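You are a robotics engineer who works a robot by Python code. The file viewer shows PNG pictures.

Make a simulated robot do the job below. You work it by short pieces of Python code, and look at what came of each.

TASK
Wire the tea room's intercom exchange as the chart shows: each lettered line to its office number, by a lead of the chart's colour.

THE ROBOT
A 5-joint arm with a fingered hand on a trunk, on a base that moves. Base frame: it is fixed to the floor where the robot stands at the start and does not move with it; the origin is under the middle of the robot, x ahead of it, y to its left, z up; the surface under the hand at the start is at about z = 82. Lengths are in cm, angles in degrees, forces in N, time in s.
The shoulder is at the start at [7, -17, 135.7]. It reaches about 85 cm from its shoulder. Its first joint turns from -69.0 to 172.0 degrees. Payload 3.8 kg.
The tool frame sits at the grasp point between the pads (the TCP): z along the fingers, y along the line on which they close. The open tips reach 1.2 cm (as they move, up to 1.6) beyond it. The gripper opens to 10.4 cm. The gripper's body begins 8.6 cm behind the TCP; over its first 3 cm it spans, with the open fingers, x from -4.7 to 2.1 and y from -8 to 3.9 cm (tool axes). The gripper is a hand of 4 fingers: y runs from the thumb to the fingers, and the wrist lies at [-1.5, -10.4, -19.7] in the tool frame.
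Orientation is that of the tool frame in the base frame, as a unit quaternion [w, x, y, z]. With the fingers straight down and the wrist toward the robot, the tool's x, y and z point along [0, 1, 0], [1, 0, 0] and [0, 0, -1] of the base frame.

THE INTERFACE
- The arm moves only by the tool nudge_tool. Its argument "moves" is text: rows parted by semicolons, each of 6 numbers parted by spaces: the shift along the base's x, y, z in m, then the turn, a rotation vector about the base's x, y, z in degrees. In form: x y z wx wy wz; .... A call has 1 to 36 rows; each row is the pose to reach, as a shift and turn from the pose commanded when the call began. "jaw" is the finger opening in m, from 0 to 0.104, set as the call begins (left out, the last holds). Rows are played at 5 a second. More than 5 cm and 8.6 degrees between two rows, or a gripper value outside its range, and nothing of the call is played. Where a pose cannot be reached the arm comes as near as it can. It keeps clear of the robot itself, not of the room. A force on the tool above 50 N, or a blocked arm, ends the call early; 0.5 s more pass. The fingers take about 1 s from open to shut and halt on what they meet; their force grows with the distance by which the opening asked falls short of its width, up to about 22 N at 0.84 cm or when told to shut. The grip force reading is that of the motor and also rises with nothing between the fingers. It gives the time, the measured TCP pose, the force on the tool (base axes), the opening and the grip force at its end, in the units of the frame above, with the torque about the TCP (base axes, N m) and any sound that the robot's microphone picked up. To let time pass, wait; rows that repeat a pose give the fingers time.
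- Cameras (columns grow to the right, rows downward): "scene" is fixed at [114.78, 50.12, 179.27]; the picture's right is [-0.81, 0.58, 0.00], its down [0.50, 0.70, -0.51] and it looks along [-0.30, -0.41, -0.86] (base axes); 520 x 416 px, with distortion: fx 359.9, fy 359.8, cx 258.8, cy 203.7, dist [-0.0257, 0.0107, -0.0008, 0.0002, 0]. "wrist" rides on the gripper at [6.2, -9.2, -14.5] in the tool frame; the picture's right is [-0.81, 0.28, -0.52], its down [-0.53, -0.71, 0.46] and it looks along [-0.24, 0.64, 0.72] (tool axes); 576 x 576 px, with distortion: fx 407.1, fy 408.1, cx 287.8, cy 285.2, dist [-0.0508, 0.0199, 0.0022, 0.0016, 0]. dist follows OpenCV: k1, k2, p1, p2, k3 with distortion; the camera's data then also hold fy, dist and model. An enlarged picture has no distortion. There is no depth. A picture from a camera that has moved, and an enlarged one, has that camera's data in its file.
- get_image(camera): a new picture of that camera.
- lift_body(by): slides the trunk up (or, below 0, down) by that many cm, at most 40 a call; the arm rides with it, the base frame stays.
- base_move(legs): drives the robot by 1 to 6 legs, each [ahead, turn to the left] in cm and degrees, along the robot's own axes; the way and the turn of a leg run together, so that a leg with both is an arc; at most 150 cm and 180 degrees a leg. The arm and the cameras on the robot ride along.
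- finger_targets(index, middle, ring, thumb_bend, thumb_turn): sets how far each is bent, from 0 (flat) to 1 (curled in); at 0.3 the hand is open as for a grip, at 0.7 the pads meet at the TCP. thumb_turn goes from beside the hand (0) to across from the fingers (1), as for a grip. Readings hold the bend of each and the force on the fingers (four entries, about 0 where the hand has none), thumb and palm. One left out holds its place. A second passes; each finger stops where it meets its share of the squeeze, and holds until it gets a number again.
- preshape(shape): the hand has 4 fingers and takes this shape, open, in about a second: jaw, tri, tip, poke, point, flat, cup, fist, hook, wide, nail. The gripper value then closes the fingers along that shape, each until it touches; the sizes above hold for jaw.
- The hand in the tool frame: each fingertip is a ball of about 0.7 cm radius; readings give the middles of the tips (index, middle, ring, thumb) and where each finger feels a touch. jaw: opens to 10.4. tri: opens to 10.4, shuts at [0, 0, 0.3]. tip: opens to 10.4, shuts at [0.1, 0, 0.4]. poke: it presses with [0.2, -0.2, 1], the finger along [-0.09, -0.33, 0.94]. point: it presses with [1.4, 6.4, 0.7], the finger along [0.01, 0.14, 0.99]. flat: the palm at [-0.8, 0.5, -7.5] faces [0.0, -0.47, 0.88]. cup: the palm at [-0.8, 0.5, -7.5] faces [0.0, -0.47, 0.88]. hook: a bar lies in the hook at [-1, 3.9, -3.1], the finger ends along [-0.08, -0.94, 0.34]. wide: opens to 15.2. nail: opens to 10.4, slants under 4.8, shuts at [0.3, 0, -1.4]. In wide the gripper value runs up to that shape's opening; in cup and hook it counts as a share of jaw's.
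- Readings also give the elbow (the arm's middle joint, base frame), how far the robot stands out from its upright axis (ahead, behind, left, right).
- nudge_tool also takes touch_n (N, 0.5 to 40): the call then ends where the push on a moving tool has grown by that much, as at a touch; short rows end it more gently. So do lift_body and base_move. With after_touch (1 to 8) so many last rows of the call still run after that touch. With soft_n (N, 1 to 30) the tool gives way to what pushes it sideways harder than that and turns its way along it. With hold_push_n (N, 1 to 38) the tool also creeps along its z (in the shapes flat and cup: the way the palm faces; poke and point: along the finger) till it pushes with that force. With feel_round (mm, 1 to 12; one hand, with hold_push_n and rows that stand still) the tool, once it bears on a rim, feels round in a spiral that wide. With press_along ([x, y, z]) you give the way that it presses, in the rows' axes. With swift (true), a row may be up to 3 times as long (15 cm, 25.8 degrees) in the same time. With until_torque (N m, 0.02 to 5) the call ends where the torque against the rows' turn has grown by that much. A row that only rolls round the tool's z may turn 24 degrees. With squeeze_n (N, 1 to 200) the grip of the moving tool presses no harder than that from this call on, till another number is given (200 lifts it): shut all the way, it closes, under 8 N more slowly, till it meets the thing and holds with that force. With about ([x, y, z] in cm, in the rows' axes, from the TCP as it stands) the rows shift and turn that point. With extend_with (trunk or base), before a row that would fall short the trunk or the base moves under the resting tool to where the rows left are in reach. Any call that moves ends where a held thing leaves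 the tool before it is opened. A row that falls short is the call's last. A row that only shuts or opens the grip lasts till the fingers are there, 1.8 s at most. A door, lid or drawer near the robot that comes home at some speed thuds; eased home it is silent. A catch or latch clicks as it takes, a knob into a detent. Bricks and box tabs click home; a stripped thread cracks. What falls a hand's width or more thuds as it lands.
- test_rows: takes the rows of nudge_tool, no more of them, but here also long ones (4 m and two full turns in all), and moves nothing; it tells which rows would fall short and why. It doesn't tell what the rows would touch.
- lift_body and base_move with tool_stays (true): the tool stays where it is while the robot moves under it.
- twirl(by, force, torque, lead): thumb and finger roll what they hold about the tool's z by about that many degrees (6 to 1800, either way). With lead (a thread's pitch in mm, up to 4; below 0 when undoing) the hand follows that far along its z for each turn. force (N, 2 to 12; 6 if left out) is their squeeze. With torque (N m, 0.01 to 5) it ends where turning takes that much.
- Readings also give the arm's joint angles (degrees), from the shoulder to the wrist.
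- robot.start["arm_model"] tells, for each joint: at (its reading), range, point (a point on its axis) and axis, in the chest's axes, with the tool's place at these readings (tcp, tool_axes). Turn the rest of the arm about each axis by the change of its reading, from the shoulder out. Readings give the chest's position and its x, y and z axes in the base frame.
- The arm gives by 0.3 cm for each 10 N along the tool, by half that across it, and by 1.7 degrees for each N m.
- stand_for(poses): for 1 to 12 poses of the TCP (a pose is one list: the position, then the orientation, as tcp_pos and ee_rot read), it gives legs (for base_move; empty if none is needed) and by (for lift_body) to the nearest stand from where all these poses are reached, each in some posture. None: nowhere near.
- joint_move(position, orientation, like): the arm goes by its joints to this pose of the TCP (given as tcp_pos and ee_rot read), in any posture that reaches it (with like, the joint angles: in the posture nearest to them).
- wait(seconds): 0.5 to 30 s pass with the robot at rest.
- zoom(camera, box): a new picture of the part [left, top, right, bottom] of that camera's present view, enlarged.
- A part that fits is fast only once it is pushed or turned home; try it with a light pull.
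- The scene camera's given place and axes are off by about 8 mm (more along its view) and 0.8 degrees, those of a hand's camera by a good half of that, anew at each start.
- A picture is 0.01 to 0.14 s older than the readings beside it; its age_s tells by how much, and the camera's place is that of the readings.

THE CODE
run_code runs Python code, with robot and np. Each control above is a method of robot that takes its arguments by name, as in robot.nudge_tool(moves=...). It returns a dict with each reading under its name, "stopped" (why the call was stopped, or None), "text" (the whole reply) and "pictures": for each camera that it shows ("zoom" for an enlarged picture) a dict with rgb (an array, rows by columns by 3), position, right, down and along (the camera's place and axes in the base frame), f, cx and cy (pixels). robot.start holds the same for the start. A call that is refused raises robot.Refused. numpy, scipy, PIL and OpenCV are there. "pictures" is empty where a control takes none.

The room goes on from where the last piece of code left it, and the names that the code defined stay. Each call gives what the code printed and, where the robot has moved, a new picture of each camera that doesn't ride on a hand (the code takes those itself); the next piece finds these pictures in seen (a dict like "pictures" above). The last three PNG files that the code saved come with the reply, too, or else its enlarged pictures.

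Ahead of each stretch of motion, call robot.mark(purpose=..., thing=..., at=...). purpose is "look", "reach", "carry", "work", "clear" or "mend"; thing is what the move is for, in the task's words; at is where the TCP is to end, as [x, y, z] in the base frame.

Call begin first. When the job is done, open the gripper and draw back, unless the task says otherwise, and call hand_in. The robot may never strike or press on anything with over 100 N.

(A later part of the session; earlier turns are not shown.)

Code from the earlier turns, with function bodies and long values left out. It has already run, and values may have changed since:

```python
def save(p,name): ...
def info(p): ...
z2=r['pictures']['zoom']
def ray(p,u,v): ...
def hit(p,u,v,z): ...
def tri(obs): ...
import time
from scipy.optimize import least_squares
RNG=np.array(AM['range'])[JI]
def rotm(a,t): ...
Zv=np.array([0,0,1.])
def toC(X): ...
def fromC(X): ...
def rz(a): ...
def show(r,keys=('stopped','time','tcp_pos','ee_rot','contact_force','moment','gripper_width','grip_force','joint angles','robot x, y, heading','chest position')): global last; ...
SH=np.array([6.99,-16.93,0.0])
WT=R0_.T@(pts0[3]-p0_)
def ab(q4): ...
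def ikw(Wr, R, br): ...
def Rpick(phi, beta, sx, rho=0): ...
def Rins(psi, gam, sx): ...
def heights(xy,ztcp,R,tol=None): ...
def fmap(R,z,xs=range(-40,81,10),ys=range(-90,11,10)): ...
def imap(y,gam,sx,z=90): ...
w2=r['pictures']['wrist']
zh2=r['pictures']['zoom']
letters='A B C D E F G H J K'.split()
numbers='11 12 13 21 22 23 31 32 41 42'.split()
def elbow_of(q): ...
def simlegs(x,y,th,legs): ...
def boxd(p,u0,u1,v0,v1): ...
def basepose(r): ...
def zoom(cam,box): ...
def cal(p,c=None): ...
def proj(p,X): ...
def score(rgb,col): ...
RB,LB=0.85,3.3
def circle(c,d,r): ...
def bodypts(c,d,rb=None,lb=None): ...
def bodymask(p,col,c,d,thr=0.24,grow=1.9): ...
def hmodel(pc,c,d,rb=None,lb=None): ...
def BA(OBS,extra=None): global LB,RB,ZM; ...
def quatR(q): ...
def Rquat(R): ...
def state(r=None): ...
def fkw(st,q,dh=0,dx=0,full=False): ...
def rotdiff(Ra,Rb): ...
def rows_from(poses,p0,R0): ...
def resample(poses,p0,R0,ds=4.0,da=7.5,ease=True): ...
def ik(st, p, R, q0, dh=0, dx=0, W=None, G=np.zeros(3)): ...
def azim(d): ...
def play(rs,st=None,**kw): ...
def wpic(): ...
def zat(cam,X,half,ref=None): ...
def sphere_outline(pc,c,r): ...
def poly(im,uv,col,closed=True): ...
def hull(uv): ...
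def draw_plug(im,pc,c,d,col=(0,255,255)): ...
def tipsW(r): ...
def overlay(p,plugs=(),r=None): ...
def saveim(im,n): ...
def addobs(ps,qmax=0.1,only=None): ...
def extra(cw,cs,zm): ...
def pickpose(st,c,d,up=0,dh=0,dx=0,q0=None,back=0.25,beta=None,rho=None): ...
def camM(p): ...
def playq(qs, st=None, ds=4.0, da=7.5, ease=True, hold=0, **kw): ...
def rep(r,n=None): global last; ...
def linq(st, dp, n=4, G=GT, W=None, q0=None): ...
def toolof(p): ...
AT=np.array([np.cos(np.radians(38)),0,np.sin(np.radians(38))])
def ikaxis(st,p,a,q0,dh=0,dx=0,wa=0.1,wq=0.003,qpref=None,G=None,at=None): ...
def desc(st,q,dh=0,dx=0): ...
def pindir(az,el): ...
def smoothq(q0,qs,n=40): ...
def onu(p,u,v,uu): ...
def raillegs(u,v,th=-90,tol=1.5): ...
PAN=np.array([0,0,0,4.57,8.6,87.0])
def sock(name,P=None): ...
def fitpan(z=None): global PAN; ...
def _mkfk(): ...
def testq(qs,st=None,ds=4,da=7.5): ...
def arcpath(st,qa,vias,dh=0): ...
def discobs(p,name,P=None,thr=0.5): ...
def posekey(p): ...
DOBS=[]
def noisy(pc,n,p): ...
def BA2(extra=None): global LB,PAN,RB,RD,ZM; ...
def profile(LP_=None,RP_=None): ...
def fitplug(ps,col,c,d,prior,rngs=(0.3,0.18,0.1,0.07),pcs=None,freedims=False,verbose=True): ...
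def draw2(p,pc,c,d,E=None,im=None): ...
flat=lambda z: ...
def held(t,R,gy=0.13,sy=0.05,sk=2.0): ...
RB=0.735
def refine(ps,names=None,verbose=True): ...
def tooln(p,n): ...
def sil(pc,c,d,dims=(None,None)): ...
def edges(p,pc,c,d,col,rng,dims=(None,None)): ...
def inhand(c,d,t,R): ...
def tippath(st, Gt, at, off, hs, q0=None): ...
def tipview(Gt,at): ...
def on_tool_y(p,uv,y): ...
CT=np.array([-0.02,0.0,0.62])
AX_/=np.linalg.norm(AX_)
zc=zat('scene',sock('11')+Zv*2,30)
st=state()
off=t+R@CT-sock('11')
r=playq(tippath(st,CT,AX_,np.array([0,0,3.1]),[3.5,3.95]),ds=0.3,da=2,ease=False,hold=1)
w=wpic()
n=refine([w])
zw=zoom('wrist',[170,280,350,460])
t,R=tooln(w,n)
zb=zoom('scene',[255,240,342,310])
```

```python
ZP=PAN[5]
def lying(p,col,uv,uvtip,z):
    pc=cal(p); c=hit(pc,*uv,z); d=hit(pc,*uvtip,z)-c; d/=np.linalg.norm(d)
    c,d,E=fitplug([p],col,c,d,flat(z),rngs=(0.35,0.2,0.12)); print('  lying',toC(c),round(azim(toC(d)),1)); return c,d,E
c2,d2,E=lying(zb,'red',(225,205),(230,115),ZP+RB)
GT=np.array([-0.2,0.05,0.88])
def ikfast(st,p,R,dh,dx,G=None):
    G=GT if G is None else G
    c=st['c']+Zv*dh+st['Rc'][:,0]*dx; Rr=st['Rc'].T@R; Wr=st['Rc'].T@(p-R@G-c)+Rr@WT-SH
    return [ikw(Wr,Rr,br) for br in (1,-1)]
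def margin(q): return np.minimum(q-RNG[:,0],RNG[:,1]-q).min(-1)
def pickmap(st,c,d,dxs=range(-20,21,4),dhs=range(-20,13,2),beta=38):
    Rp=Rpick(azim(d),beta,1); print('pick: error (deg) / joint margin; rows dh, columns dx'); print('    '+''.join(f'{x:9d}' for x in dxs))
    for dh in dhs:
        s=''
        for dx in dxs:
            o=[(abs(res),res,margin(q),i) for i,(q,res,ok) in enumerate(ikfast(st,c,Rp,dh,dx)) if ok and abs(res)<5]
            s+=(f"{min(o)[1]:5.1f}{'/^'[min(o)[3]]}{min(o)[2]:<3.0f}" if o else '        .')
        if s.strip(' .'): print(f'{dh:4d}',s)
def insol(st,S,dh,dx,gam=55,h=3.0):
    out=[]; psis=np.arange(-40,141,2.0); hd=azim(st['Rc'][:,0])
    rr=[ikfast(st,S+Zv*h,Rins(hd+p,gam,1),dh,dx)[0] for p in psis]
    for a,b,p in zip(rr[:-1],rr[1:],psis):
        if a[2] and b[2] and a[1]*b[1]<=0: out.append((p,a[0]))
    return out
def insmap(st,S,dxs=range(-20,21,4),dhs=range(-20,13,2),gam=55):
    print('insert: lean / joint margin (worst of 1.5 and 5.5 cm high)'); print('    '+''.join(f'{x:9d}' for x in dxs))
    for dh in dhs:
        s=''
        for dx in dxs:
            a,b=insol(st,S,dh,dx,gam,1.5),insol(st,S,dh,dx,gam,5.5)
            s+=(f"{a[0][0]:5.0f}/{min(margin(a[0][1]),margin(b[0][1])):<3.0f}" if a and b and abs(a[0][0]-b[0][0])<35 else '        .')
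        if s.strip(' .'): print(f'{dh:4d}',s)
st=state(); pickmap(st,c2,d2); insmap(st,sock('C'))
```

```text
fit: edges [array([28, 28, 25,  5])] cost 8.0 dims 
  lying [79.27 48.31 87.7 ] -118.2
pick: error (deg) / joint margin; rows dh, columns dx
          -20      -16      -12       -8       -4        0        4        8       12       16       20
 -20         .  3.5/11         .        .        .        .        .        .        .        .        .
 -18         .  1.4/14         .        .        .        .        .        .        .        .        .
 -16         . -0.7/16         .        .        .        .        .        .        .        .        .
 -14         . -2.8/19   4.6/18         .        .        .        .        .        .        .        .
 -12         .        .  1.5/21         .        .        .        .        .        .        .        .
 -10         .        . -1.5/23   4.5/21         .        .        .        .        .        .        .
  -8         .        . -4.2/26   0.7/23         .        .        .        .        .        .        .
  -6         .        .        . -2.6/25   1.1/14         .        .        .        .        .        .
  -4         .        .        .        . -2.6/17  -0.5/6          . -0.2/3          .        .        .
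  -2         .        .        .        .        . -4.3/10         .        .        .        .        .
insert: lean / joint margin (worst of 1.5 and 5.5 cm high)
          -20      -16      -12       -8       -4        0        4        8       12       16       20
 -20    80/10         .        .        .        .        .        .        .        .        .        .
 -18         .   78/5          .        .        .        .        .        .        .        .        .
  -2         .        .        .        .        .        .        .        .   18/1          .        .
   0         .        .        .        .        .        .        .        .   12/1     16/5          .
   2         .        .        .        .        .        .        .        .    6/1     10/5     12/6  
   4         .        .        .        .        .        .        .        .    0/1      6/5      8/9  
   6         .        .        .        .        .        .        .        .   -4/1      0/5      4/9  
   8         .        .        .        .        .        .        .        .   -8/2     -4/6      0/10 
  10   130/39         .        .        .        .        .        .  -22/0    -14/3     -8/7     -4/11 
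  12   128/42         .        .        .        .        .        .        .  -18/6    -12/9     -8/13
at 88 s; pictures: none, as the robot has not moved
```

```python
def inslist(st,S,gam=55,dxs=range(-36,25,4),dhs=range(-22,13,2),mm=8):
    hd=azim(st['Rc'][:,0]); psis=np.arange(-40,171,2.0); Rs=[Rins(hd+p,gam,1) for p in psis]
    for dx in dxs:
        s=''
        for dh in dhs:
            rr=[ikfast(st,S+Zv*3.5,R,dh,dx) for R in Rs]
            for br in (0,1):
                for a,b,p in zip(rr[:-1],rr[1:],psis):
                    a,b=a[br],b[br]
                    if a[2] and b[2] and a[1]*b[1]<=0 and margin(a[0])>=mm:
                        e=toC(fkw(st,a[0],dh,dx,True)[2][2]); s+=f" [{dh}:{p:.0f}{'^' if br else ''} m{margin(a[0]):.0f} e{e[0]:.0f},{e[2]:.0f}]"
        print(dx,s)
inslist(st,sock('C'))
```

```text
-36  [-22:94 m37 e95,91] [-22:114^ m25 e88,124] [-22:126^ m35 e85,119] [-22:160^ m41 e84,115] [-20:96 m39 e95,92] [-20:110^ m18 e90,126] [-20:138^ m38 e84,117] [-20:152^ m39 e84,116] [-18:98 m40 e95,94] [-18:106^ m12 e92,128] [-16:98 m42 e95,95] [-14:100 m44 e95,97] [-12:102 m45 e96,99] [-10:104 m48 e96,100] [-8:106 m50 e96,102] [-6:108 m53 e96,103] [-4:110 m56 e97,105] [-2:112 m60 e97,107] [0:112 m58 e98,108] [2:114 m57 e99,110] [4:114 m55 e100,111] [6:114 m54 e100,113] [8:116 m53 e101,115] [10:116 m51 e102,117] [12:116 m43 e103,119]
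-32  [-22:90 m31 e93,92] [-20:92 m32 e93,93] [-18:94 m33 e93,95] [-18:104^ m16 e89,127] [-16:96 m35 e93,97] [-16:102^ m10 e91,129] [-14:100 m36 e92,99] [-14:128 m39 e84,114] [-14:158 m33 e84,119] [-12:102 m38 e93,101] [-10:106 m40 e92,103] [-8:108 m43 e93,104] [-6:112 m46 e93,106] [-4:114 m49 e94,108] [-2:114 m53 e95,108] [0:116 m57 e95,110] [2:116 m60 e97,111] [4:118 m60 e97,112] [6:118 m58 e98,114] [8:118 m56 e99,115] [10:118 m54 e100,117] [12:118 m52 e101,118]
-28  [-22:86 m25 e91,93] [-20:88 m26 e91,95] [-18:90 m27 e91,97] [-16:94 m28 e90,100] [-16:108 m26 e85,112] [-16:100^ m15 e88,127] [-14:100 m29 e89,104] [-14:108 m29 e86,109] [-10:164 m30 e84,120] [-8:156 m32 e85,120] [-6:146 m35 e86,119] [-4:132 m41 e88,116] [-2:126 m45 e90,114] [0:124 m48 e92,114] [2:124 m50 e93,114] [4:122 m52 e95,114] [6:122 m54 e96,115] [8:122 m56 e97,116] [10:122 m58 e98,118] [12:120 m55 e100,119]
-24  [-22:80 m19 e89,95] [-20:82 m21 e89,97] [-18:86 m21 e88,100] [-16:96^ m20 e85,124] [-14:94^ m10 e88,128] [-6:166 m28 e85,122] [-4:158 m29 e85,122] [-2:150 m32 e87,121] [0:144 m35 e88,120] [2:138 m38 e90,119] [4:132 m42 e92,118] [6:130 m44 e94,118] [8:128 m47 e95,119] [10:126 m50 e97,119] [12:124 m53 e98,120]
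-20  [-22:72 m10 e89,96] [-20:76 m16 e88,100] [-18:80 m16 e87,103] [-14:90^ m14 e85,125] [-2:164 m26 e86,123] [0:158 m28 e87,123] [2:150 m30 e88,122] [4:144 m33 e90,122] [6:140 m36 e91,121] [8:136 m39 e93,121] [10:132 m42 e95,121] [12:130 m45 e96,122]
-16  [-18:70 m12 e87,103] [-16:78 m13 e85,111] [-14:82^ m14 e85,124] [0:166 m22 e86,125] [2:160 m24 e87,124] [4:154 m27 e89,124] [6:148 m30 e90,124] [8:144 m33 e92,124] [10:140 m36 e93,123] [12:136 m39 e95,124]
-12  [-16:66 m9 e86,108] [-12:78^ m8 e85,125] [2:168 m21 e87,125] [4:162 m23 e88,125] [6:156 m25 e90,125] [8:150 m27 e91,125] [10:146 m31 e93,125] [12:142 m34 e94,125]
-8  [4:166 m18 e88,126] [6:162 m21 e89,126] [8:156 m24 e91,126] [10:150 m26 e92,126] [12:146 m29 e94,126]
-4  [6:164 m17 e89,127] [8:160 m20 e91,127] [10:154 m23 e92,127] [12:150 m26 e94,127]
0  [6:168 m15 e90,127] [8:162 m17 e91,127] [10:156 m20 e92,128] [12:152 m23 e94,128]
4  [6:168 m12 e90,128] [8:162 m14 e92,128] [10:-40 m12 e97,122] [10:158 m18 e93,128] [12:154 m22 e94,128]
8  [6:168 m10 e91,127] [8:162 m12 e92,128] [10:158 m16 e94,128] [12:154 m20 e95,128]
12  [6:166 m8 e92,127] [8:162 m12 e93,127] [10:158 m16 e95,127] [12:-14 m8 e98,120] [12:152 m19 e96,128]
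16  [6:164 m8 e93,126] [8:160 m12 e95,126] [10:-4 m9 e96,121] [10:156 m17 e96,126] [12:-8 m11 e97,121] [12:150 m20 e97,127]
20  [2:16 m9 e91,123] [4:12 m9 e93,122] [6:8 m10 e94,122] [6:162 m10 e95,125] [8:4 m11 e95,122] [8:156 m13 e96,125] [10:0 m13 e96,122] [10:152 m19 e97,125] [12:-4 m14 e97,123]
24  [4:12 m10 e92,125] [4:162 m9 e95,123] [6:10 m14 e94,124] [6:156 m12 e97,123] [8:6 m15 e95,124] [10:2 m17 e96,124] [12:-2 m18 e97,125]
at 88 s; pictures: none, as the robot has not moved
```

```python
def handballs(jaw=2.6):
    w=jaw/2+0.75; k=(w-1.2)
    return np.array([[0,w,0.9,.75],[0.15,w+0.75-0.25*k,-1.0,.9],[0.35,w+1.5-0.45*k,-2.3,.85],[0.55,3.5+0.4*k,-3.6,1.0],[0.8,3.3+0.2*k,-5.5,1.0],[1.0,3.0,-7.5,1.2],
     [0,-w,0.9,.75],[0,-w-0.5+0.25*k,-1.2,.95],[0,-2.3-0.5*k,-3.2,1.0],[0,-2.8-0.3*k,-5.3,1.5],[0,-3.6,-8.5,2.3],
     [-1.0,2.6,-2.8,.95],[-0.9,0.3,-3.4,.9],[-2.8,2.3,-3.3,.95],[-2.6,0.1,-4.0,.9],[-3.0,2.4,-5.5,1.0],
     [-3,1.8,-8.3,1.7],[0.6,1.8,-8.3,1.7],[-1.3,-1.5,-11,3.4],[-1.5,-6,-14,3.8],[-1.5,-10.4,-19.7,4.6],[6.5,-10.0,-15.4,2.0]])
def drawhand(p,t,R,jaw):
    im=np.ascontiguousarray(p['rgb']).copy(); pc=cal(p)
    for b in handballs(jaw): poly(im,sphere_outline(pc,t+R@b[:3],b[3]),(255,0,0))
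    return im
zh2['cam']='scene'; t_,R_=toolof(w2)
zc=zat('scene',sock('11')+fromC([5,-5,6]),48); t,R=tooln(w,n)
saveim(np.hstack([drawhand(zh2,t_,R_,10),drawhand(zc,t,R,0.2)]),'a.png')
```

```text
at 88 s; pictures: a.png
```

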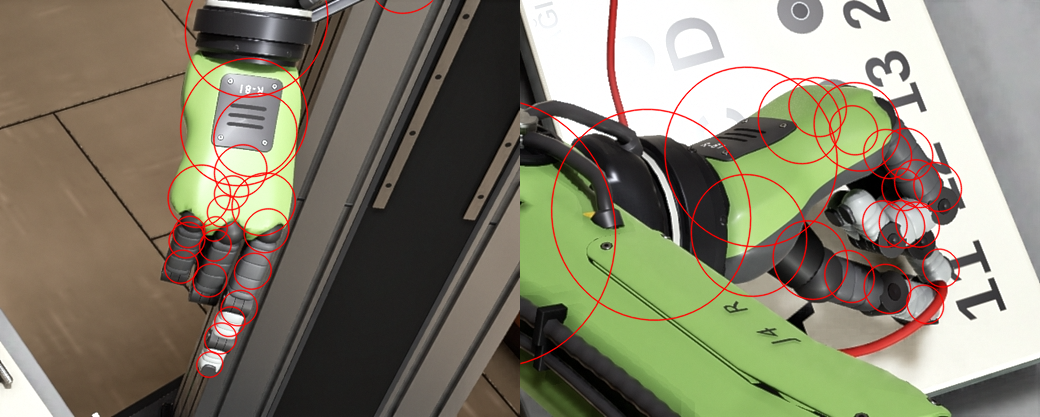

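```python
_hb=handballs
def handballs(jaw=2.6):
    b=_hb(jaw); b[11:15,:3]=[[-1.1,2.6,-2.3],[-0.9,0.3,-2.8],[-3.0,2.3,-2.8],[-2.7,0.1,-3.4]]; return b
FILLED=['11']
def panelxy(X):
    o=sock('11'); e1=sock('12')-o; e1/=np.linalg.norm(e1); e2=sock('A')-o; e2/=np.linalg.norm(e2); return (X-o)@e1,(X-o)@e2
print([np.round(panelxy(hit(cal(z2),*k,ZP)),1) for k in [(111,112),(207,89),(315,351),(195,389)]])
def clear(st,q,dh=0,dx=0,jaw=2.6,skip=(),tips=True):
    p,R,pts=fkw(st,q,dh,dx,True); b=handballs(jaw)
    X=np.vstack([p+b[:,:3]@R.T]+[pts[3]+(pts[2]-pts[3])*a for a in (0.25,0.5,0.75,1)]+[pts[2]+(pts[1]-pts[2])*a for a in (0.3,0.6)]); r=np.r_[b[:,3],4.5,5,5.5,6.5,6.5,7]
    if not tips: r=r.copy(); r[[0,6]]=-1
    Xc=toC(X); out={}
    def box(a,b_,z): return np.linalg.norm(np.maximum(np.stack([a,b_,z],1),0),axis=1)+np.minimum(np.max([a,b_,z],0),0)
    out['table']=box(np.abs(Xc[:,0]-70)-23.5,-45-Xc[:,1],Xc[:,2]-82.5)-r
    a,b_=panelxy(X); out['panel']=box(np.abs(a-20.1)-24,np.abs(b_-3.0)-9.6,Xc[:,2]-ZP)-r
    out['chart']=box(np.abs(Xc[:,0]-(51+(np.clip(Xc[:,2],82,105)-82)*0.3))-0.5,np.abs(Xc[:,1]-47)-20.5,Xc[:,2]-105.5)-r
    for k in FILLED:
        if k in skip: continue
        S=sock(k); out[k]=np.hypot(np.maximum(np.linalg.norm((X-S)[:,:2],axis=1)-0.75,0),np.maximum(X[:,2]-ZP-4.0,0))-r
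    k=min(out,key=lambda k:out[k].min()); return k,round(float(out[k].min()),1),int(out[k].argmin())
def chk(st,path,dh=0,dx=0,jaw=2.6,skip=(),step=4):
    for q in path[step-1::step]: print('   ',desc(st,q,dh,dx).split(' y=')[0],clear(st,q,dh,dx,jaw,skip),'m',round(margin(q)))
def pickq(st,c,d,up=0,dh=0,dx=0,beta=38,q0=None,back=0.0):
    if q0 is None:
        o=ikfast(st,c+Zv*up,Rpick(azim(d),beta,1),dh,dx); q0=o[0][0]
    q,ep,er=pickpose(st,c,d,up,dh,dx,q0,back=back,beta=beta); return q,ep,er
st=state()
for dh in (-3.5,-4,-4.5,-5,-5.5):
    q,ep,er=pickq(st,c2,d2,0,dh); print(dh,desc(st,q,dh),ep,er,clear(st,q,dh,tips=False))
qh,ep,er=pickq(st,c2,d2,1.5,-4.2); print(desc(st,qh),ep,er)
p,R=fkw(st,st['q']); hdir=-R[:,2]*[1,1,0]; hdir/=np.linalg.norm(hdir)
q1,ep,ea=ikaxis(st,p+R@CT+hdir*3.0+Zv*1.5,-Zv,st['q'],wa=0.01,wq=0.01,G=CT,at=AX_)
qm=(q1+qh)/2; pm,Rm=fkw(st,qm); qm,ep,ea=ikaxis(st,pm*[1,1,0]+Zv*96.5,-Zv,qm,wa=0,wq=0.02,G=np.zeros(3))
path=smoothq(st['q'],[q1,qm,qh]); chk(st,path); testq(path)
```

```text
[array([43.7, 12.8]), array([43.7, -5.8]), array([-3.5, -5.8]), array([-3.5, 12.8])]
-3.5 q=[-35.  60. 111. -82. 165.] tcp=[79.5 48.6 88.5] pin=[-0.48 -0.88 -0.01] y=[-0.88  0.48 -0.01] wrist=[ 95.  55. 103.] elbow=[ 89.  80. 116.] cam=[ 89.  48. 104.] [-0.  0.  0.] [ 1.63 -0.2  -0.75] ('panel', 1.0, 13)
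-4 q=[-35.  60. 111. -83. 166.] tcp=[79.5 48.6 88.5] pin=[-0.47 -0.88 -0.01] y=[-0.88  0.47  0.  ] wrist=[ 95.  55. 103.] elbow=[ 88.  80. 116.] cam=[ 89.  48. 104.] [-0.  0.  0.] [ 1.1  -0.12 -0.5 ] ('panel', 1.0, 13)
-4.5 q=[-36.  61. 112. -83. 166.] tcp=[79.5 48.6 88.5] pin=[-0.47 -0.88 -0.  ] y=[-0.88  0.47  0.01] wrist=[ 95.  55. 103.] elbow=[ 88.  80. 116.] cam=[ 90.  48. 104.] [-0.  0.  0.] [ 0.55 -0.05 -0.25] ('panel', 1.0, 13)
-5 q=[-36.  62. 113. -84. 167.] tcp=[79.5 48.6 88.5] pin=[-0.47 -0.88  0.  ] y=[-0.88  0.47  0.02] wrist=[ 95.  55. 103.] elbow=[ 88.  80. 116.] cam=[ 90.  48. 104.] [ 0. -0. -0.] [-0.01  0.    0.  ] ('panel', 1.0, 13)
-5.5 q=[-37.  63. 114. -85. 167.] tcp=[79.5 48.6 88.5] pin=[-0.47 -0.88  0.  ] y=[-0.88  0.47  0.03] wrist=[ 95.  55. 103.] elbow=[ 88.  79. 116.] cam=[ 90.  48. 103.] [ 0. -0. -0.] [-0.58  0.02  0.26] ('panel', 1.0, 13)
q=[-37.  63. 114. -86. 168.] tcp=[79.5 48.6 94.2] pin=[-0.47 -0.88  0.01] y=[-0.88  0.47  0.04] wrist=[ 96.  55. 108.] elbow=[ 88.  79. 121.] cam=[ 90.  48. 109.] [ 0. -0. -0.] [-0.81  0.01  0.36]
    q=[-50.  66. 115. -98.  71.] tcp=[77.8 66.5 93.2] pin=[-0.02  0.05 -1.  ] ('11', 2.7, 6) m 16
    q=[ -49.   67.  117. -100.   79.] tcp=[78.3 64.2 94.3] pin=[-0.05 -0.09 -1.  ] ('11', 4.9, 6) m 15
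    q=[ -48.   69.  119. -102.   91.] tcp=[78.8 61.9 95.2] pin=[-0.09 -0.29 -0.95] ('panel', 6.3, 6) m 13
    q=[ -47.   70.  120. -103.  105.] tcp=[79.  59.7 95.9] pin=[-0.15 -0.49 -0.86] ('panel', 6.7, 6) m 12
    q=[ -46.   70.  121. -103.  117.] tcp=[79.  57.8 96.5] pin=[-0.21 -0.65 -0.73] ('panel', 7.1, 6) m 12
    q=[ -44.   70.  120. -103.  128.] tcp=[79.  56.1 96.7] pin=[-0.26 -0.76 -0.6 ] ('panel', 7.3, 6) m 12
    q=[ -43.   69.  120. -100.  138.] tcp=[79.1 54.2 96.5] pin=[-0.3  -0.84 -0.45] ('panel', 7.2, 6) m 15
    q=[-41.  68. 118. -96. 148.] tcp=[79.2 52.3 96. ] pin=[-0.35 -0.89 -0.29] ('panel', 6.9, 6) m 19
    q=[-39.  66. 117. -92. 158.] tcp=[79.4 50.4 95.3] pin=[-0.4  -0.91 -0.13] ('panel', 6.4, 6) m 14
    q=[-37.  63. 114. -86. 168.] tcp=[79.5 48.6 94.2] pin=[-0.47 -0.88  0.01] ('panel', 5.7, 6) m 4
18 every row is in reach
at 88 s; pictures: scene
```

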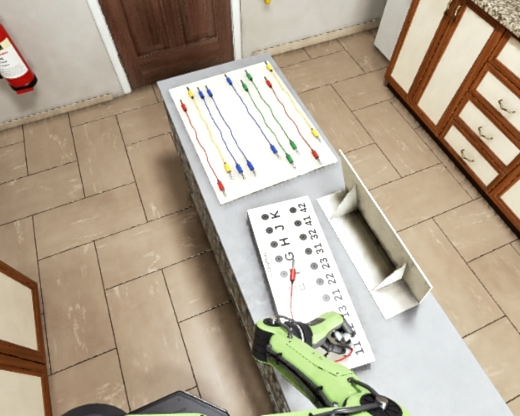

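```python
def playq(qs,st=None,ds=4.0,da=7.5,ease=True,hold=0,pre=0,**kw):
    st=st or state(); p0,R0=fkw(st,st['q'])
    rs=[(p0,R0)]*pre+resample([fkw(st,q) for q in qs],p0,R0,ds,da,ease); rs+= [rs[-1]]*hold
    r=robot.nudge_tool(moves=rows_from(rs,p0,R0),**kw); rep(r,len(rs)); s=state(r)
    print('   miss',toC(s['p']-rs[-1][0]),rotdiff(s['R'],rs[-1][1]))
    return r
robot.mark(purpose='reach',thing='red lead, second plug',at=fromC([79.5,48.6,88.5]).round(1).tolist())
r=playq(path,pre=1,jaw=0.026,squeeze_n=200)
w=wpic(); save(w,'w.png')
zb=zoom('scene',[240,230,400,390]); save(zb,'b.png')
```

```text
[19] t=93.0 stop=None tcpC=[79.55 48.74 94.22] F=[0.2, -0.1, -0.4] M=[0.0, 0.0, -0.02] w=2.77 g=0.1 q=[-37.1  63.1 114.1 -85.4 167.8] base=[134.7  79.8 -89.9 135.5]
   ['finger forces: [0.0, 0.0, 0.0, 0.0, 0.1, 0.1]']
   miss [0.02 0.13 0.01] [-0.06 -0.25  0.17]
at 93 s; pictures: scene, w.png, b.png
```

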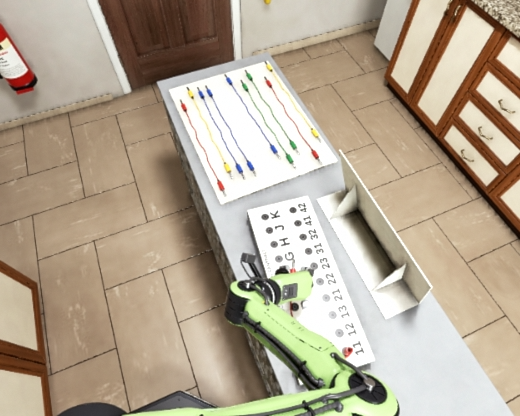

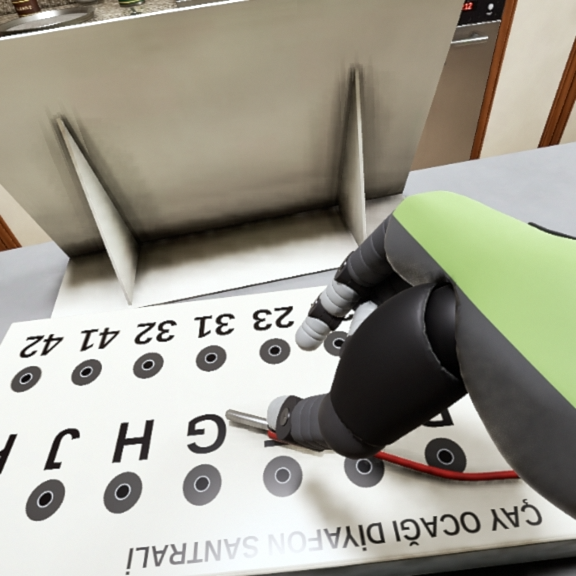

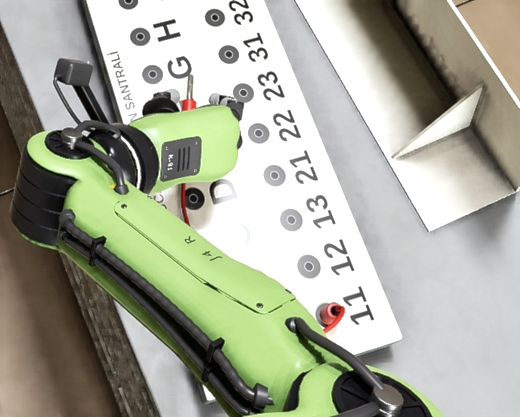

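```python
n=refine([w]); zw=zat('wrist',c2+d2*1.5,60,w); pw=noisy(cal(zw),n,zw)
zs=zat('scene',c2,30)
c3,d3,E=fitplug([zw,zs],'red',c2,d2,flat(ZP+RB),pcs=[pw,cal(zs)],rngs=(0.3,0.18,0.1)); print(toC(c3-c2),azim(toC(d3)))
saveim(draw2(zw,pw,c3,d3,E[0]),'a.png')
DOBS+=[(w,k,m) for k in letters+numbers for m in [discobs(w,k)] if m and m['q']<0.025 and abs(m['s'][2])<0.07]
if np.linalg.norm(c3-c2)<0.5:
    c2,d2=c3,d3
    r=robot.lift_body(by=-4.3); rep(r)
    st=state(); qs=[]
    for up in (0.5,0.25,0.0,-0.15):
        q,ep,er=pickq(st,c2,d2,up,q0=st['q']); qs.append(q); print(desc(st,q)[:60],er)
```

```text
sockets ['23', '31', '32', '41', '42', 'G', 'H', 'J'] noise [-0.07  0.31  0.04 -0.04  0.01 -0.04] max res 0.006
  fit: edges [array([28,  3,  5,  5]), array([28,  8, 15,  5])] cost 7.7 dims 
[0.01 0.03 0.  ] -118.41617958720113
[None] t=94.2 stop=None tcpC=[79.56 48.72 90.03] F=[0.7, 0.7, 0.8] M=[0.0, 0.0, 0.01] w=2.77 g=0.2 q=[-37.   63.1 114.  -85.4 167.5] base=[134.7  79.8 -89.9 131.4]
   ['finger forces: [0.1, 0.0, 0.1, 0.0, 0.0, 0.0]']
q=[-35.  61. 112. -84. 166.] tcp=[79.5 48.6 89. ] pin=[-0.48 [ 0.51 -0.03 -0.23]
q=[-35.  60. 112. -83. 166.] tcp=[79.5 48.6 88.8] pin=[-0.48 [ 0.78 -0.05 -0.35]
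q=[-35.  60. 111. -83. 165.] tcp=[79.5 48.6 88.5] pin=[-0.48 [ 1.05 -0.08 -0.48]
q=[-35.  60. 111. -83. 165.] tcp=[79.5 48.6 88.4] pin=[-0.48 [ 1.22 -0.1  -0.55]
at 94 s; pictures: scene, a.png
```

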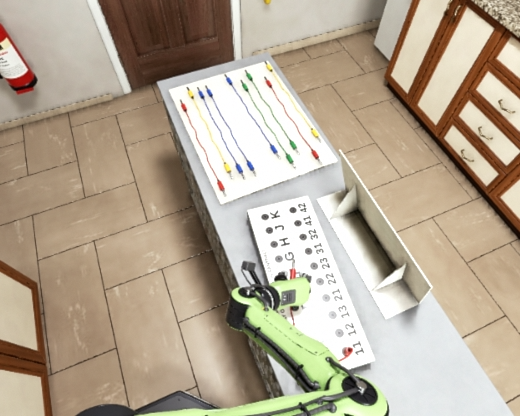

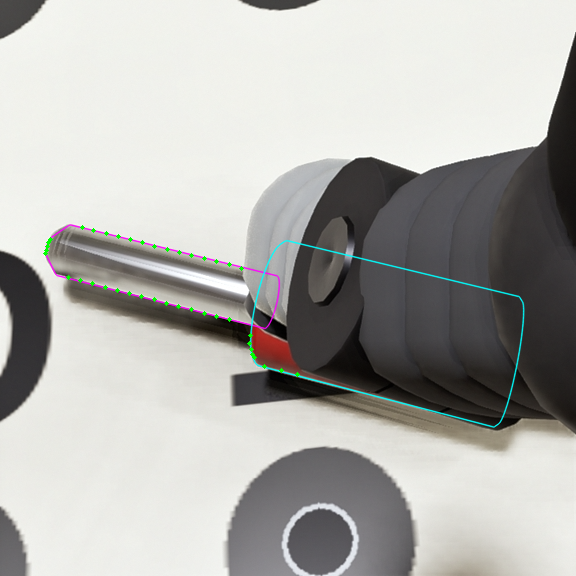

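```python
def seen_state(w,n):
    # state whose chest is shifted so that the model's tool pose equals the pose seen in picture w
    st=state(); t,R=tooln(w,n); p,Rm=fkw(st,st['q']); dR=R@Rm.T
    st2=dict(st); st2['Rc']=dR@st['Rc']; st2['c']=t+dR@(st['c']-p); return st2
def descend(c,d,col,z,beta=38,back=2.15,usesock=True,fit=True):
    w=wpic(); n=refine([w]) if usesock else np.zeros(6)
    if fit:
        zw=zat('wrist',c+d*0.8,75,w); pw=noisy(cal(zw),n,zw)
        c3,d3,E=fitplug([zw],col,c,d,flat(z),pcs=[pw],rngs=(0.35,0.2,0.1)); print('  plug moved by',toC(c3-c),round(azim(d3)-azim(d),1))
        saveim(draw2(zw,pw,c3,d3,E[0]),'a.png'); assert np.linalg.norm(c3-c)<0.7; c,d=c3,d3
    st=seen_state(w,n); p,R=fkw(st,st['q']); h=(p+R@GT)[2]-c[2]; qs=[]
    for up in (max(0.35,h*0.5),0.25,0.0):
        q,ep,er=pickq(st,c,d,up,q0=st['q'],beta=beta,back=back); qs.append(q)
    print('  from',round(h,2),desc(st,q)[:60],er,clear(st,q,tips=False))
    return st,qs,c,d
st,qs,c2,d2=descend(c2,d2,'red',ZP+RB)
r=playq(qs,st,ds=0.45,touch_n=2.5)
w=wpic(); zw=zoom('wrist',[170,280,350,460]); save(zw,'b.png')
```

```text
sockets ['23', '31', '32', '41', 'G', 'H'] noise [ 0.06  0.41  0.07  0.   -0.03 -0.1 ] max res 0.011
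  fit: edges [array([28, 17, 15,  2])] cost 1.8 dims 
  plug moved by [ 0.01 -0.01 -0.  ] -0.4
  from 1.56 q=[-38.  61. 114. -85. 169.] tcp=[80.6 50.5 88.5] pin=[-0.49 [ 1.35 -0.26 -0.65] ('panel', 1.0, 13)
[7] t=95.9 stop=None tcpC=[80.6  50.11 88.27] F=[-0.5, 0.1, 0.0] M=[0.01, 0.01, 0.02] w=2.77 g=0.0 q=[-38.2  60.9 114.2 -84.6 168.4] base=[134.7  79.7 -89.9 131.4]
   ['finger forces: [0.0, 0.1, 0.0, 0.1, 0.1, 0.0]']
   miss [ 0.05 -0.4  -0.25] [ 0.19 -0.13  0.11]
at 96 s; pictures: scene, a.png, b.png
```

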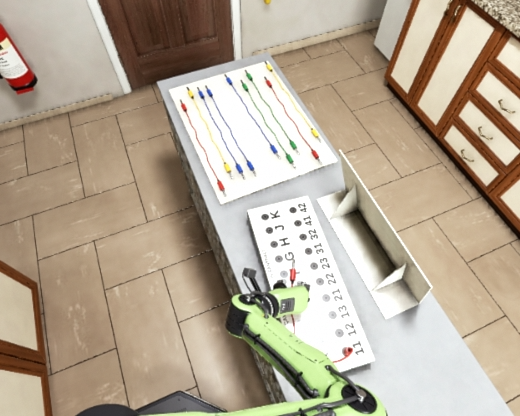

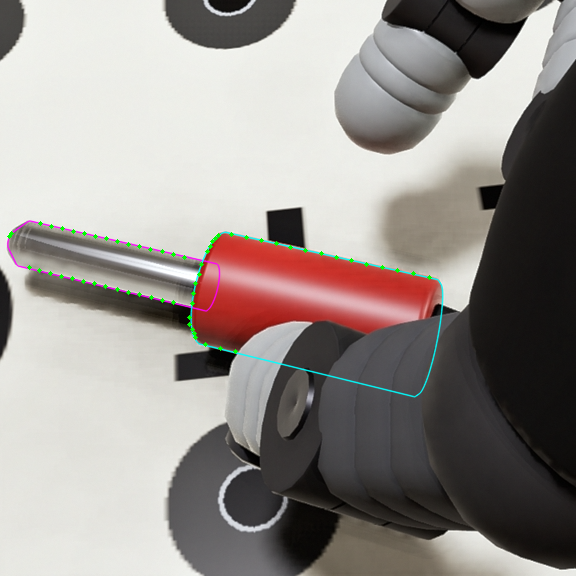

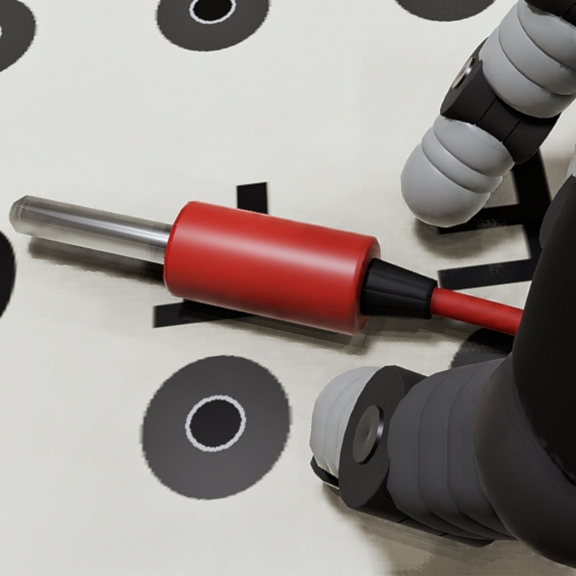

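```python
r=robot.nudge_tool(moves='0 0 0 0 0 0',jaw=0.0,squeeze_n=15); rep(r); print(r['fingertips'])
w=wpic(); zw=zoom('wrist',[150,270,330,450]); n=refine([w]); pw=noisy(cal(zw),n,zw); t,R=tooln(w,n)
c3,d3,E=fitplug([zw],'red',c2,d2,lambda c,d:np.array([(c[2]-ZP-RB)/0.1,d[2]/0.03]),pcs=[pw]); print(toC(c3-c2),R.T@(c3-d3*2.15-t),R.T@d3)
saveim(draw2(zw,pw,c3,d3,E[0]),'a.png')
```

```text
[None] t=97.6 stop=None tcpC=[80.72 50.3  88.56] F=[1.9, 0.3, 3.5] M=[-0.02, 0.02, -0.03] w=0.0 g=4.5 q=[-38.3  61.  114.4 -84.7 168.6] base=[134.9  79.7 -89.9 131.3]
   ['mean force: [0.42, 0.24, 1.23]', 'finger forces: [0.1, 0.0, 0.0, 0.0, 0.0, 0.0]']
[[0.22, -0.05, 0.26], [-0.74, -0.37, -5.06], [-2.49, -0.74, -5.86], [0.0, -0.76, 0.3]]
  sockets ['22', '23', '31', '32', '41', 'G', 'H'] noise [ 0.01  0.25  0.11 -0.05 -0.01 -0.04] max res 0.008
  fit: edges [array([14,  0,  6,  4])] cost 0.9 dims 
[ 0.01 -0.2  -0.01] [-0.   -0.06  1.08] [0.78 0.03 0.62]
at 98 s; pictures: scene, a.png
```

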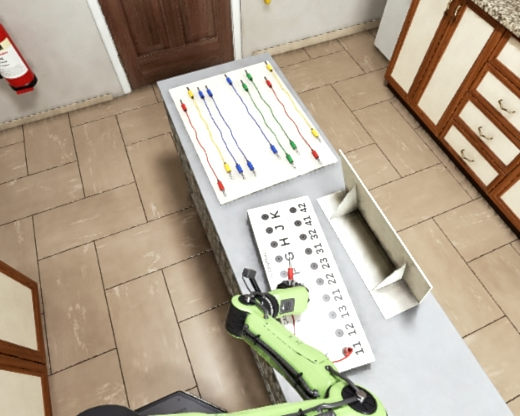

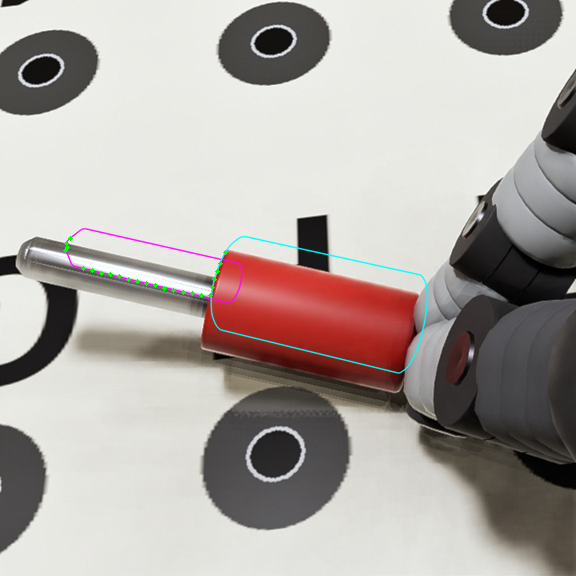

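```python
print(r['text'])
zs=zat('scene',c2,30); save(zs,'b.png'); save(w,'w.png')
pc=pw; c3=hit(pc,318,322,ZP+1.0); d3=hit(pc,18,255,ZP+1.0)-c3; d3/=np.linalg.norm(d3)
c3,d3,E=fitplug([zw,zs],'red',c3,d3,lambda c,d:np.array([(c[2]-ZP-1)/1,d[2]/0.3]),pcs=[pw,cal(zs)],rngs=(0.4,0.3,0.2,0.1)); print(toC(c3),toC(d3),R.T@(c3-d3*2.15-t),R.T@d3)
saveim(np.hstack([draw2(zw,pw,c3,d3,E[0])[80:497],draw2(zs,cal(zs),c3,d3,E[1])]),'b.png')
```

```text
time: 97.6
tcp_pos: [89.86, 31.17, 88.56]
ee_rot: [-0.29, -0.387, 0.865, -0.13]
contact_force: [1.9, 0.3, 3.5]
mean force: [0.42, 0.24, 1.23]
moment: [-0.02, 0.02, -0.03]
gripper_width: 0.0
grip_force: 4.5
shape: tip
bend: [0.71, 0.96, 0.98, 0.7, 1.0]
finger forces: [0.1, 0.0, 0.0, 0.0, 0.0, 0.0]
fingertips: [[0.22, -0.05, 0.26], [-0.74, -0.37, -5.06], [-2.49, -0.74, -5.86], [0.0, -0.76, 0.3]]
joint angles: [-38.3, 61.0, 0.0, 114.4, 0.0, -84.7, 168.6]
elbow: [103.93, 59.37, 116.52]
joints allow a turn about the tool's z of: [0.0, 0.0]
trunk travel left (down, up): [-76.5, 17.5]
robot x, y, heading: [149.24, 47.89, -102.5]
stands out: [32.0, 27.2, 30.9, 56.8]
chest position: [149.26, 47.87, 131.28]
chest axes: [[-0.2191, -0.9757, 0.0004], [0.9757, -0.2191, -0.0003], [0.0004, 0.0003, 1.0]]
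  fit: edges [array([28, 28, 15,  5]), array([28, 28, 17,  5])] cost 10.7 dims 
[79.78 47.98 87.98] [-0.36 -0.9   0.24] [-0.18 -0.23  1.28] [ 0.91 -0.12  0.39]
at 98 s; pictures: w.png, b.png
```

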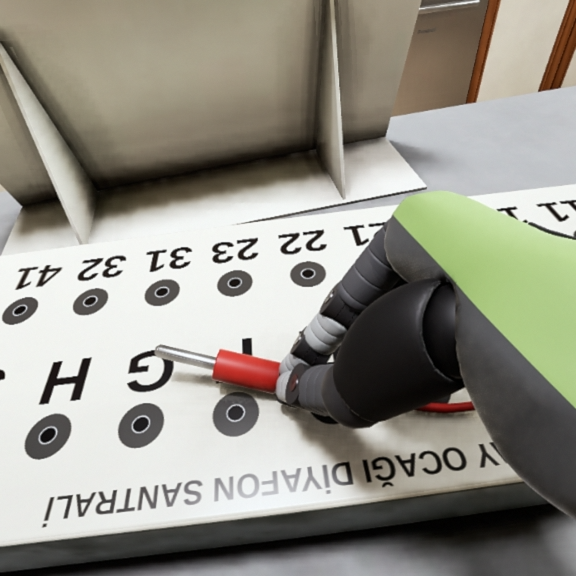

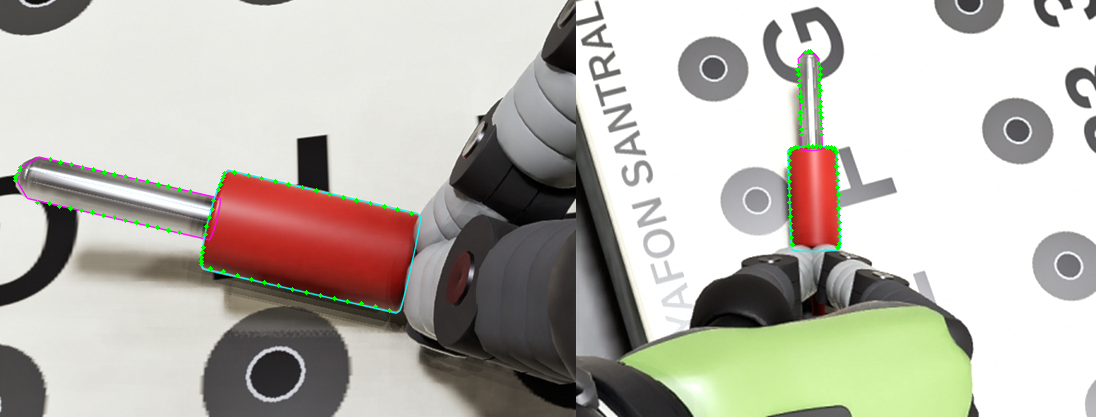

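```python
robot.mark(purpose='mend',thing='red lead, second plug: grip its body instead',at=fromC([79.9,48.4,88.5]).round(1).tolist())
st=seen_state(w,n)
cg=c3.copy(); cg[2]=ZP+RB; dg_=d3*[1,1,0]; dg_/=np.linalg.norm(dg_)
q,ep,er=pickq(st,cg,dg_,0.15,q0=st['q'],back=0.3); print(er)
r=playq([q],st,ds=0.7,pre=2,jaw=0.028,squeeze_n=200)
c2,d2=cg,dg_
st,qs,c2,d2=descend(c2,d2,'red',ZP+RB,back=0.2)
p,R=fkw(st,st['q']); print('grip point - plug',R.T@(p+R@GT-c2),R.T@d2)
```

```text
[ 1.52 -0.53 -0.76]
[6] t=99.8 stop=None tcpC=[79.84 48.17 88.48] F=[-0.9, -0.2, 0.4] M=[0.0, 0.02, 0.0] w=2.78 g=0.0 q=[-39.3  64.1 112.1 -77.1 167.1] base=[134.8  79.8 -89.9 131.4]
   ['finger forces: [0.0, 0.0, 0.1, 0.0, 0.0, 0.1]']
   miss [-0.23 -0.42 -0.19] [-0.1  -0.09 -0.1 ]
  sockets ['23', '31', '32', '41', 'G', 'H'] noise [-0.05  0.35  0.15 -0.08  0.02 -0.09] max res 0.007
  fit: edges [array([19,  7,  8,  0])] cost 6.8 dims 
  plug moved by [-0.38 -0.07  0.  ] 3.8
  from 0.04 q=[-43.  68. 112. -73. 169.] tcp=[79.6 48.4 88.5] pin=[-0.33 [ 1.73 -1.14 -0.95] ('panel', 1.0, 13)
grip point - plug [-0.27 -0.18 -0.25] [ 0.79 -0.08  0.6 ]
at 100 s; pictures: scene, a.png
```

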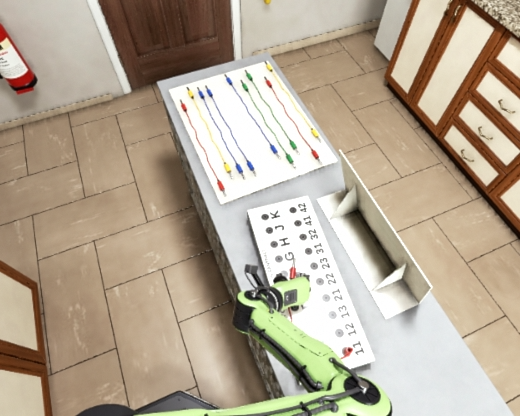

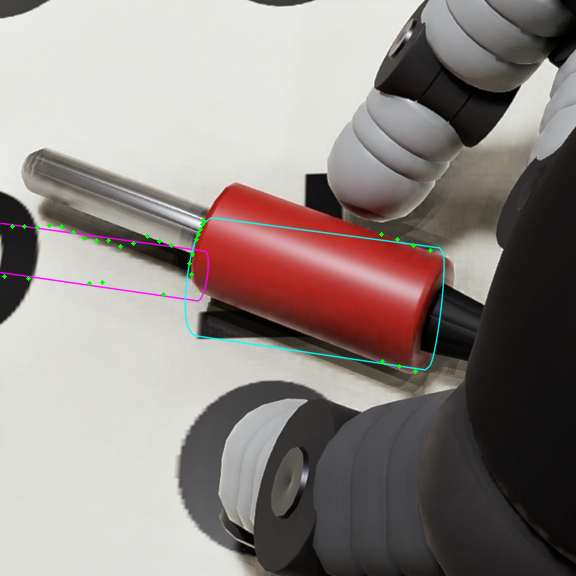

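```python
def coarse(p,pc,col,c,d,z):
    # lying plug from its colour outline
    q=dict(p); m=bodymask(p,col,c,d,grow=2.6)
    if m is None: return c,d
    best=None
    for da in (-25,0,25):
        a0=np.radians(azim(d)+da); c0=hit(pc,*m['cen'],z)
        f=lambda x:(m['h']-hmodel(pc,np.array([x[0],x[1],z]),np.array([np.cos(x[2]),np.sin(x[2]),0])))/m['rad']*RB/0.05
        s=least_squares(f,[c0[0],c0[1],a0],loss='cauchy')
        if best is None or s.cost<best.cost: best=s
    x=best.x; return np.array([x[0],x[1],z]),np.array([np.cos(x[2]),np.sin(x[2]),0])
def descend(c,d,col,z,beta=38,back=0.25,usesock=True,fit=True,crs=True):
    w=wpic(); n=refine([w]) if usesock else np.zeros(6)
    if fit:
        zw=zat('wrist',c+d*1.2,80,w); pw=noisy(cal(zw),n,zw)
        c3,d3=coarse(zw,pw,col,c,d,z) if crs else (c,d)
        c3,d3,E=fitplug([zw],col,c3,d3,flat(z),pcs=[pw],rngs=(0.3,0.2,0.1)); print('  plug moved by',toC(c3-c),round(azim(d3)-azim(d),1),'now',toC(c3),round(azim(toC(d3)),1))
        saveim(draw2(zw,pw,c3,d3,E[0]),'a.png'); cnt=np.bincount([E[0][1][i] for i,_,_,_ in E[0][0]],minlength=4)
        assert np.linalg.norm(c3-c)<1.0 and cnt[0]>=18; c,d=c3,d3
    st=seen_state(w,n); p,R=fkw(st,st['q']); h=(p+R@GT)[2]-c[2]; qs=[]
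    for up in ((h*0.5,0.25,0.0) if h>0.6 else (0.0,)):
        q,ep,er=pickq(st,c,d,up,q0=st['q'],beta=beta,back=back); qs.append(q)
    print('  from',round(h,2),desc(st,q)[:60],er,clear(st,q,tips=False))
    return st,qs,c,d
st,qs,c2,d2=descend(c2,d2,'red',ZP+RB)
r=playq(qs,st,ds=0.45,da=4,touch_n=3)
r=robot.nudge_tool(moves='0 0 0 0 0 0',jaw=0.0); rep(r); print(r['fingertips'])
def gripcheck(col,c,d,z,usesock=True):
    w=wpic(); zw=zoom('wrist',[190,300,340,450]); n=refine([w]) if usesock else np.zeros(6); pw=noisy(cal(zw),n,zw); t,R=tooln(w,n)
    c3,d3,E=fitplug([zw],col,t+R@(GT+0.25*AT),d,lambda c,d:np.array([(c[2]-z)/0.06,d[2]/0.03]),pcs=[pw]); ct,dt=R.T@(c3-t),R.T@d3
    print('  in hand',ct,dt,'angle',round(np.degrees(np.arctan2(dt[2],dt[0])),1)); saveim(draw2(zw,pw,c3,d3,E[0]),'b.png'); return ct,dt
ct,dt=gripcheck('red',c2,d2,ZP+RB)
```

```text
sockets ['23', '31', '32', '41', 'G', 'H'] noise [-0.05  0.35  0.15 -0.08  0.02 -0.09] max res 0.007
  fit: edges [array([28, 28, 15,  5])] cost 5.8 dims 
  plug moved by [-0.23  0.11 -0.  ] -13.4 now [79.17 48.02 87.69] -121.5
  from 0.04 q=[-31.  57. 111. -86. 163.] tcp=[79.5 48.5 88.5] pin=[-0.52 [ 1.2   0.09 -0.51] ('panel', 1.0, 13)
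[4] t=101.0 stop=None tcpC=[79.58 48.19 88.51] F=[0.4, -0.5, 0.6] M=[0.04, 0.0, 0.01] w=2.78 g=0.2 q=[-31.4  57.5 110.6 -86.  163.4] base=[134.8  79.8 -89.9 131.4]
   ['finger forces: [0.0, 0.0, 0.0, 0.0, 0.1, 0.0]']
   miss [ 0.05 -0.34 -0.01] [-0.08 -0.03  0.07]
[None] t=102.5 stop=None tcpC=[79.65 48.17 88.53] F=[0.4, 0.0, 2.3] M=[-0.01, 0.02, 0.01] w=0.65 g=21.9 q=[-31.5  57.6 110.7 -86.  163.5] base=[134.8  79.8 -89.9 131.4]
   ['mean force: [0.07, 0.0, 0.78]', 'finger forces: [18.4, 0.0, 0.0, 0.0, 18.3, 0.0]', 'touch: [[0.04, 0.55, 0.48], -, -, [-0.13, -0.57, 0.49]]']
[[0.11, 0.93, 0.43], [-0.77, -0.44, -5.27], [-2.5, -0.78, -6.03], [-0.03, -1.08, 0.32]]
  sockets ['23', '31', '32', '41', 'G', 'H'] noise [ 0.06  0.32  0.08 -0.03 -0.02 -0.15] max res 0.009
  fit: edges [array([15,  5, 11,  4])] cost 4.7 dims 
  in hand [-0.01 -0.05  1.12] [0.8  0.06 0.6 ] angle 37.0
at 103 s; pictures: scene, a.png, b.png
```

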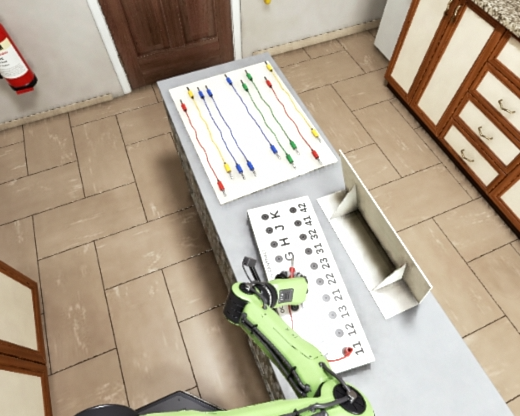

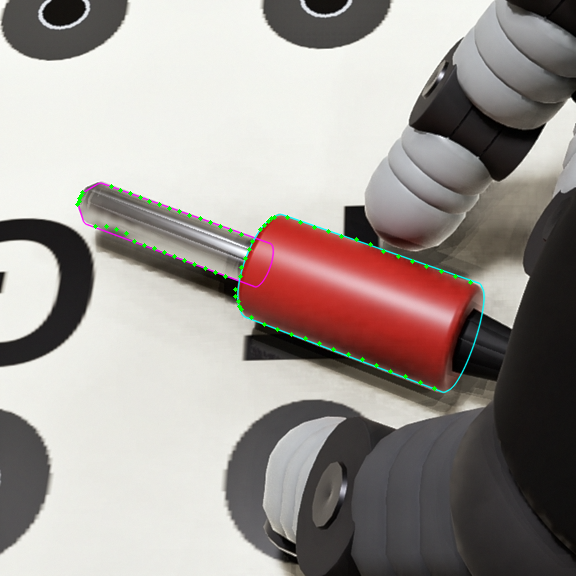

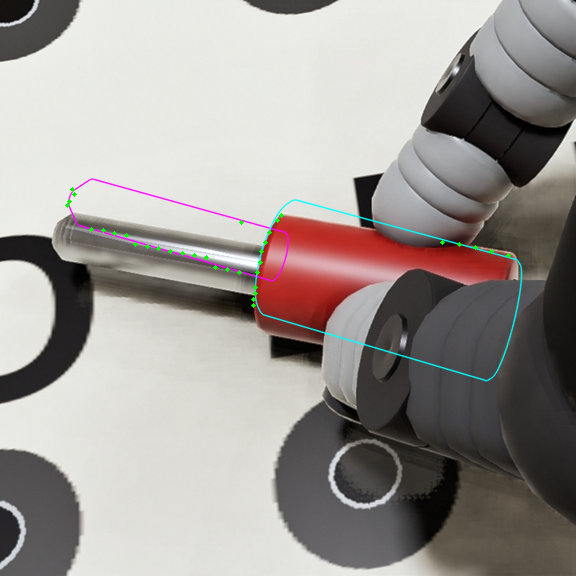

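```python
def inliers(p,pc,c,d,col):
    e,K,ppc=edges(p,pc,c,d,col,0.08); uv=proj(pc,sil(pc,c,d)[0])
    return sum(np.exp(-0.5*((uv[i]-q)@n/ppc/0.025)**2)*(2 if K[i] in(1,2) else 1) for i,q,n,w in e)
def multifit(p,pc,col,c,d,prior,angs=(-14,-7,0,7,14),offs=(-0.2,0.2)):
    v=c-pc['position']; v/=np.linalg.norm(v); e2=np.cross(d,v); e2/=np.linalg.norm(e2); res=[]
    for a in angs:
        for o in offs:
            try: cc,dd,E=fitplug([p],col,c+o*e2,rotm(v,np.radians(a))@d,prior,pcs=[pc],rngs=(0.4,0.25,0.12),verbose=False)
            except Exception as ex: continue
            res.append((inliers(p,pc,cc,dd,col)-np.sum(prior(cc,dd)**2),cc,dd))
    res.sort(key=lambda x:-x[0]); print('  scores',[round(x[0]) for x in res])
    return fitplug([p],col,res[0][1],res[0][2],prior,pcs=[pc],rngs=(0.1,0.07))
def gripcheck(col,z,usesock=True):
    w=wpic(); zw=zoom('wrist',[190,300,340,450]); n=refine([w]) if usesock else np.zeros(6); pw=noisy(cal(zw),n,zw); t,R=tooln(w,n)
    c3,d3,E=multifit(zw,pw,col,t+R@(GT+0.25*AT),R@AT,lambda c,d:np.array([(c[2]-z)/0.1,d[2]/0.05])); ct,dt=R.T@(c3-t),R.T@d3
    print('  in hand',ct,dt,'angle',round(np.degrees(np.arctan2(dt[2],dt[0])),1),'height',round(c3[2]-z,2),round(d3[2],3)); saveim(draw2(zw,pw,c3,d3,E[0]),'b.png'); return ct,dt
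t0=time.time(); ct,dt=gripcheck('red',ZP+RB); print(time.time()-t0)
st=state(); inslist(st,sock('C'),dxs=range(-44,-27,4),dhs=range(0,17,4))
```

```text
sockets ['23', '31', '32', '41', 'G', 'H'] noise [ 0.06  0.32  0.08 -0.03 -0.02 -0.15] max res 0.009
  scores [84, 84, 53, 49, 46, 43, 40, 30, 22, 15]
  fit: edges [array([27, 16, 15,  5])] cost 2.1 dims 
  in hand [-0.03 -0.12  1.16] [ 0.79 -0.04  0.61] angle 37.5 height -0.03 0.004
5.266293048858643
-44  [0:110 m53 e101,105] [4:110 m51 e102,109] [8:112 m46 e103,113] [12:112 m26 e104,118]
-40  [0:108 m56 e99,104] [4:112 m55 e100,108] [8:112 m52 e102,111] [12:114 m46 e103,115] [16:114 m23 e104,121]
-36  [0:110 m57 e97,105] [4:112 m58 e98,108] [8:114 m55 e100,111] [12:114 m52 e101,115] [16:116 m43 e103,119]
-32  [0:112 m49 e94,107] [4:116 m57 e96,110] [8:116 m59 e98,112] [12:118 m56 e99,115] [16:118 m52 e101,118]
-28  [0:130 m42 e88,115] [4:124 m48 e92,114] [8:122 m52 e95,114] [12:122 m56 e97,116] [16:120 m55 e100,119]
at 103 s; pictures: b.png
```

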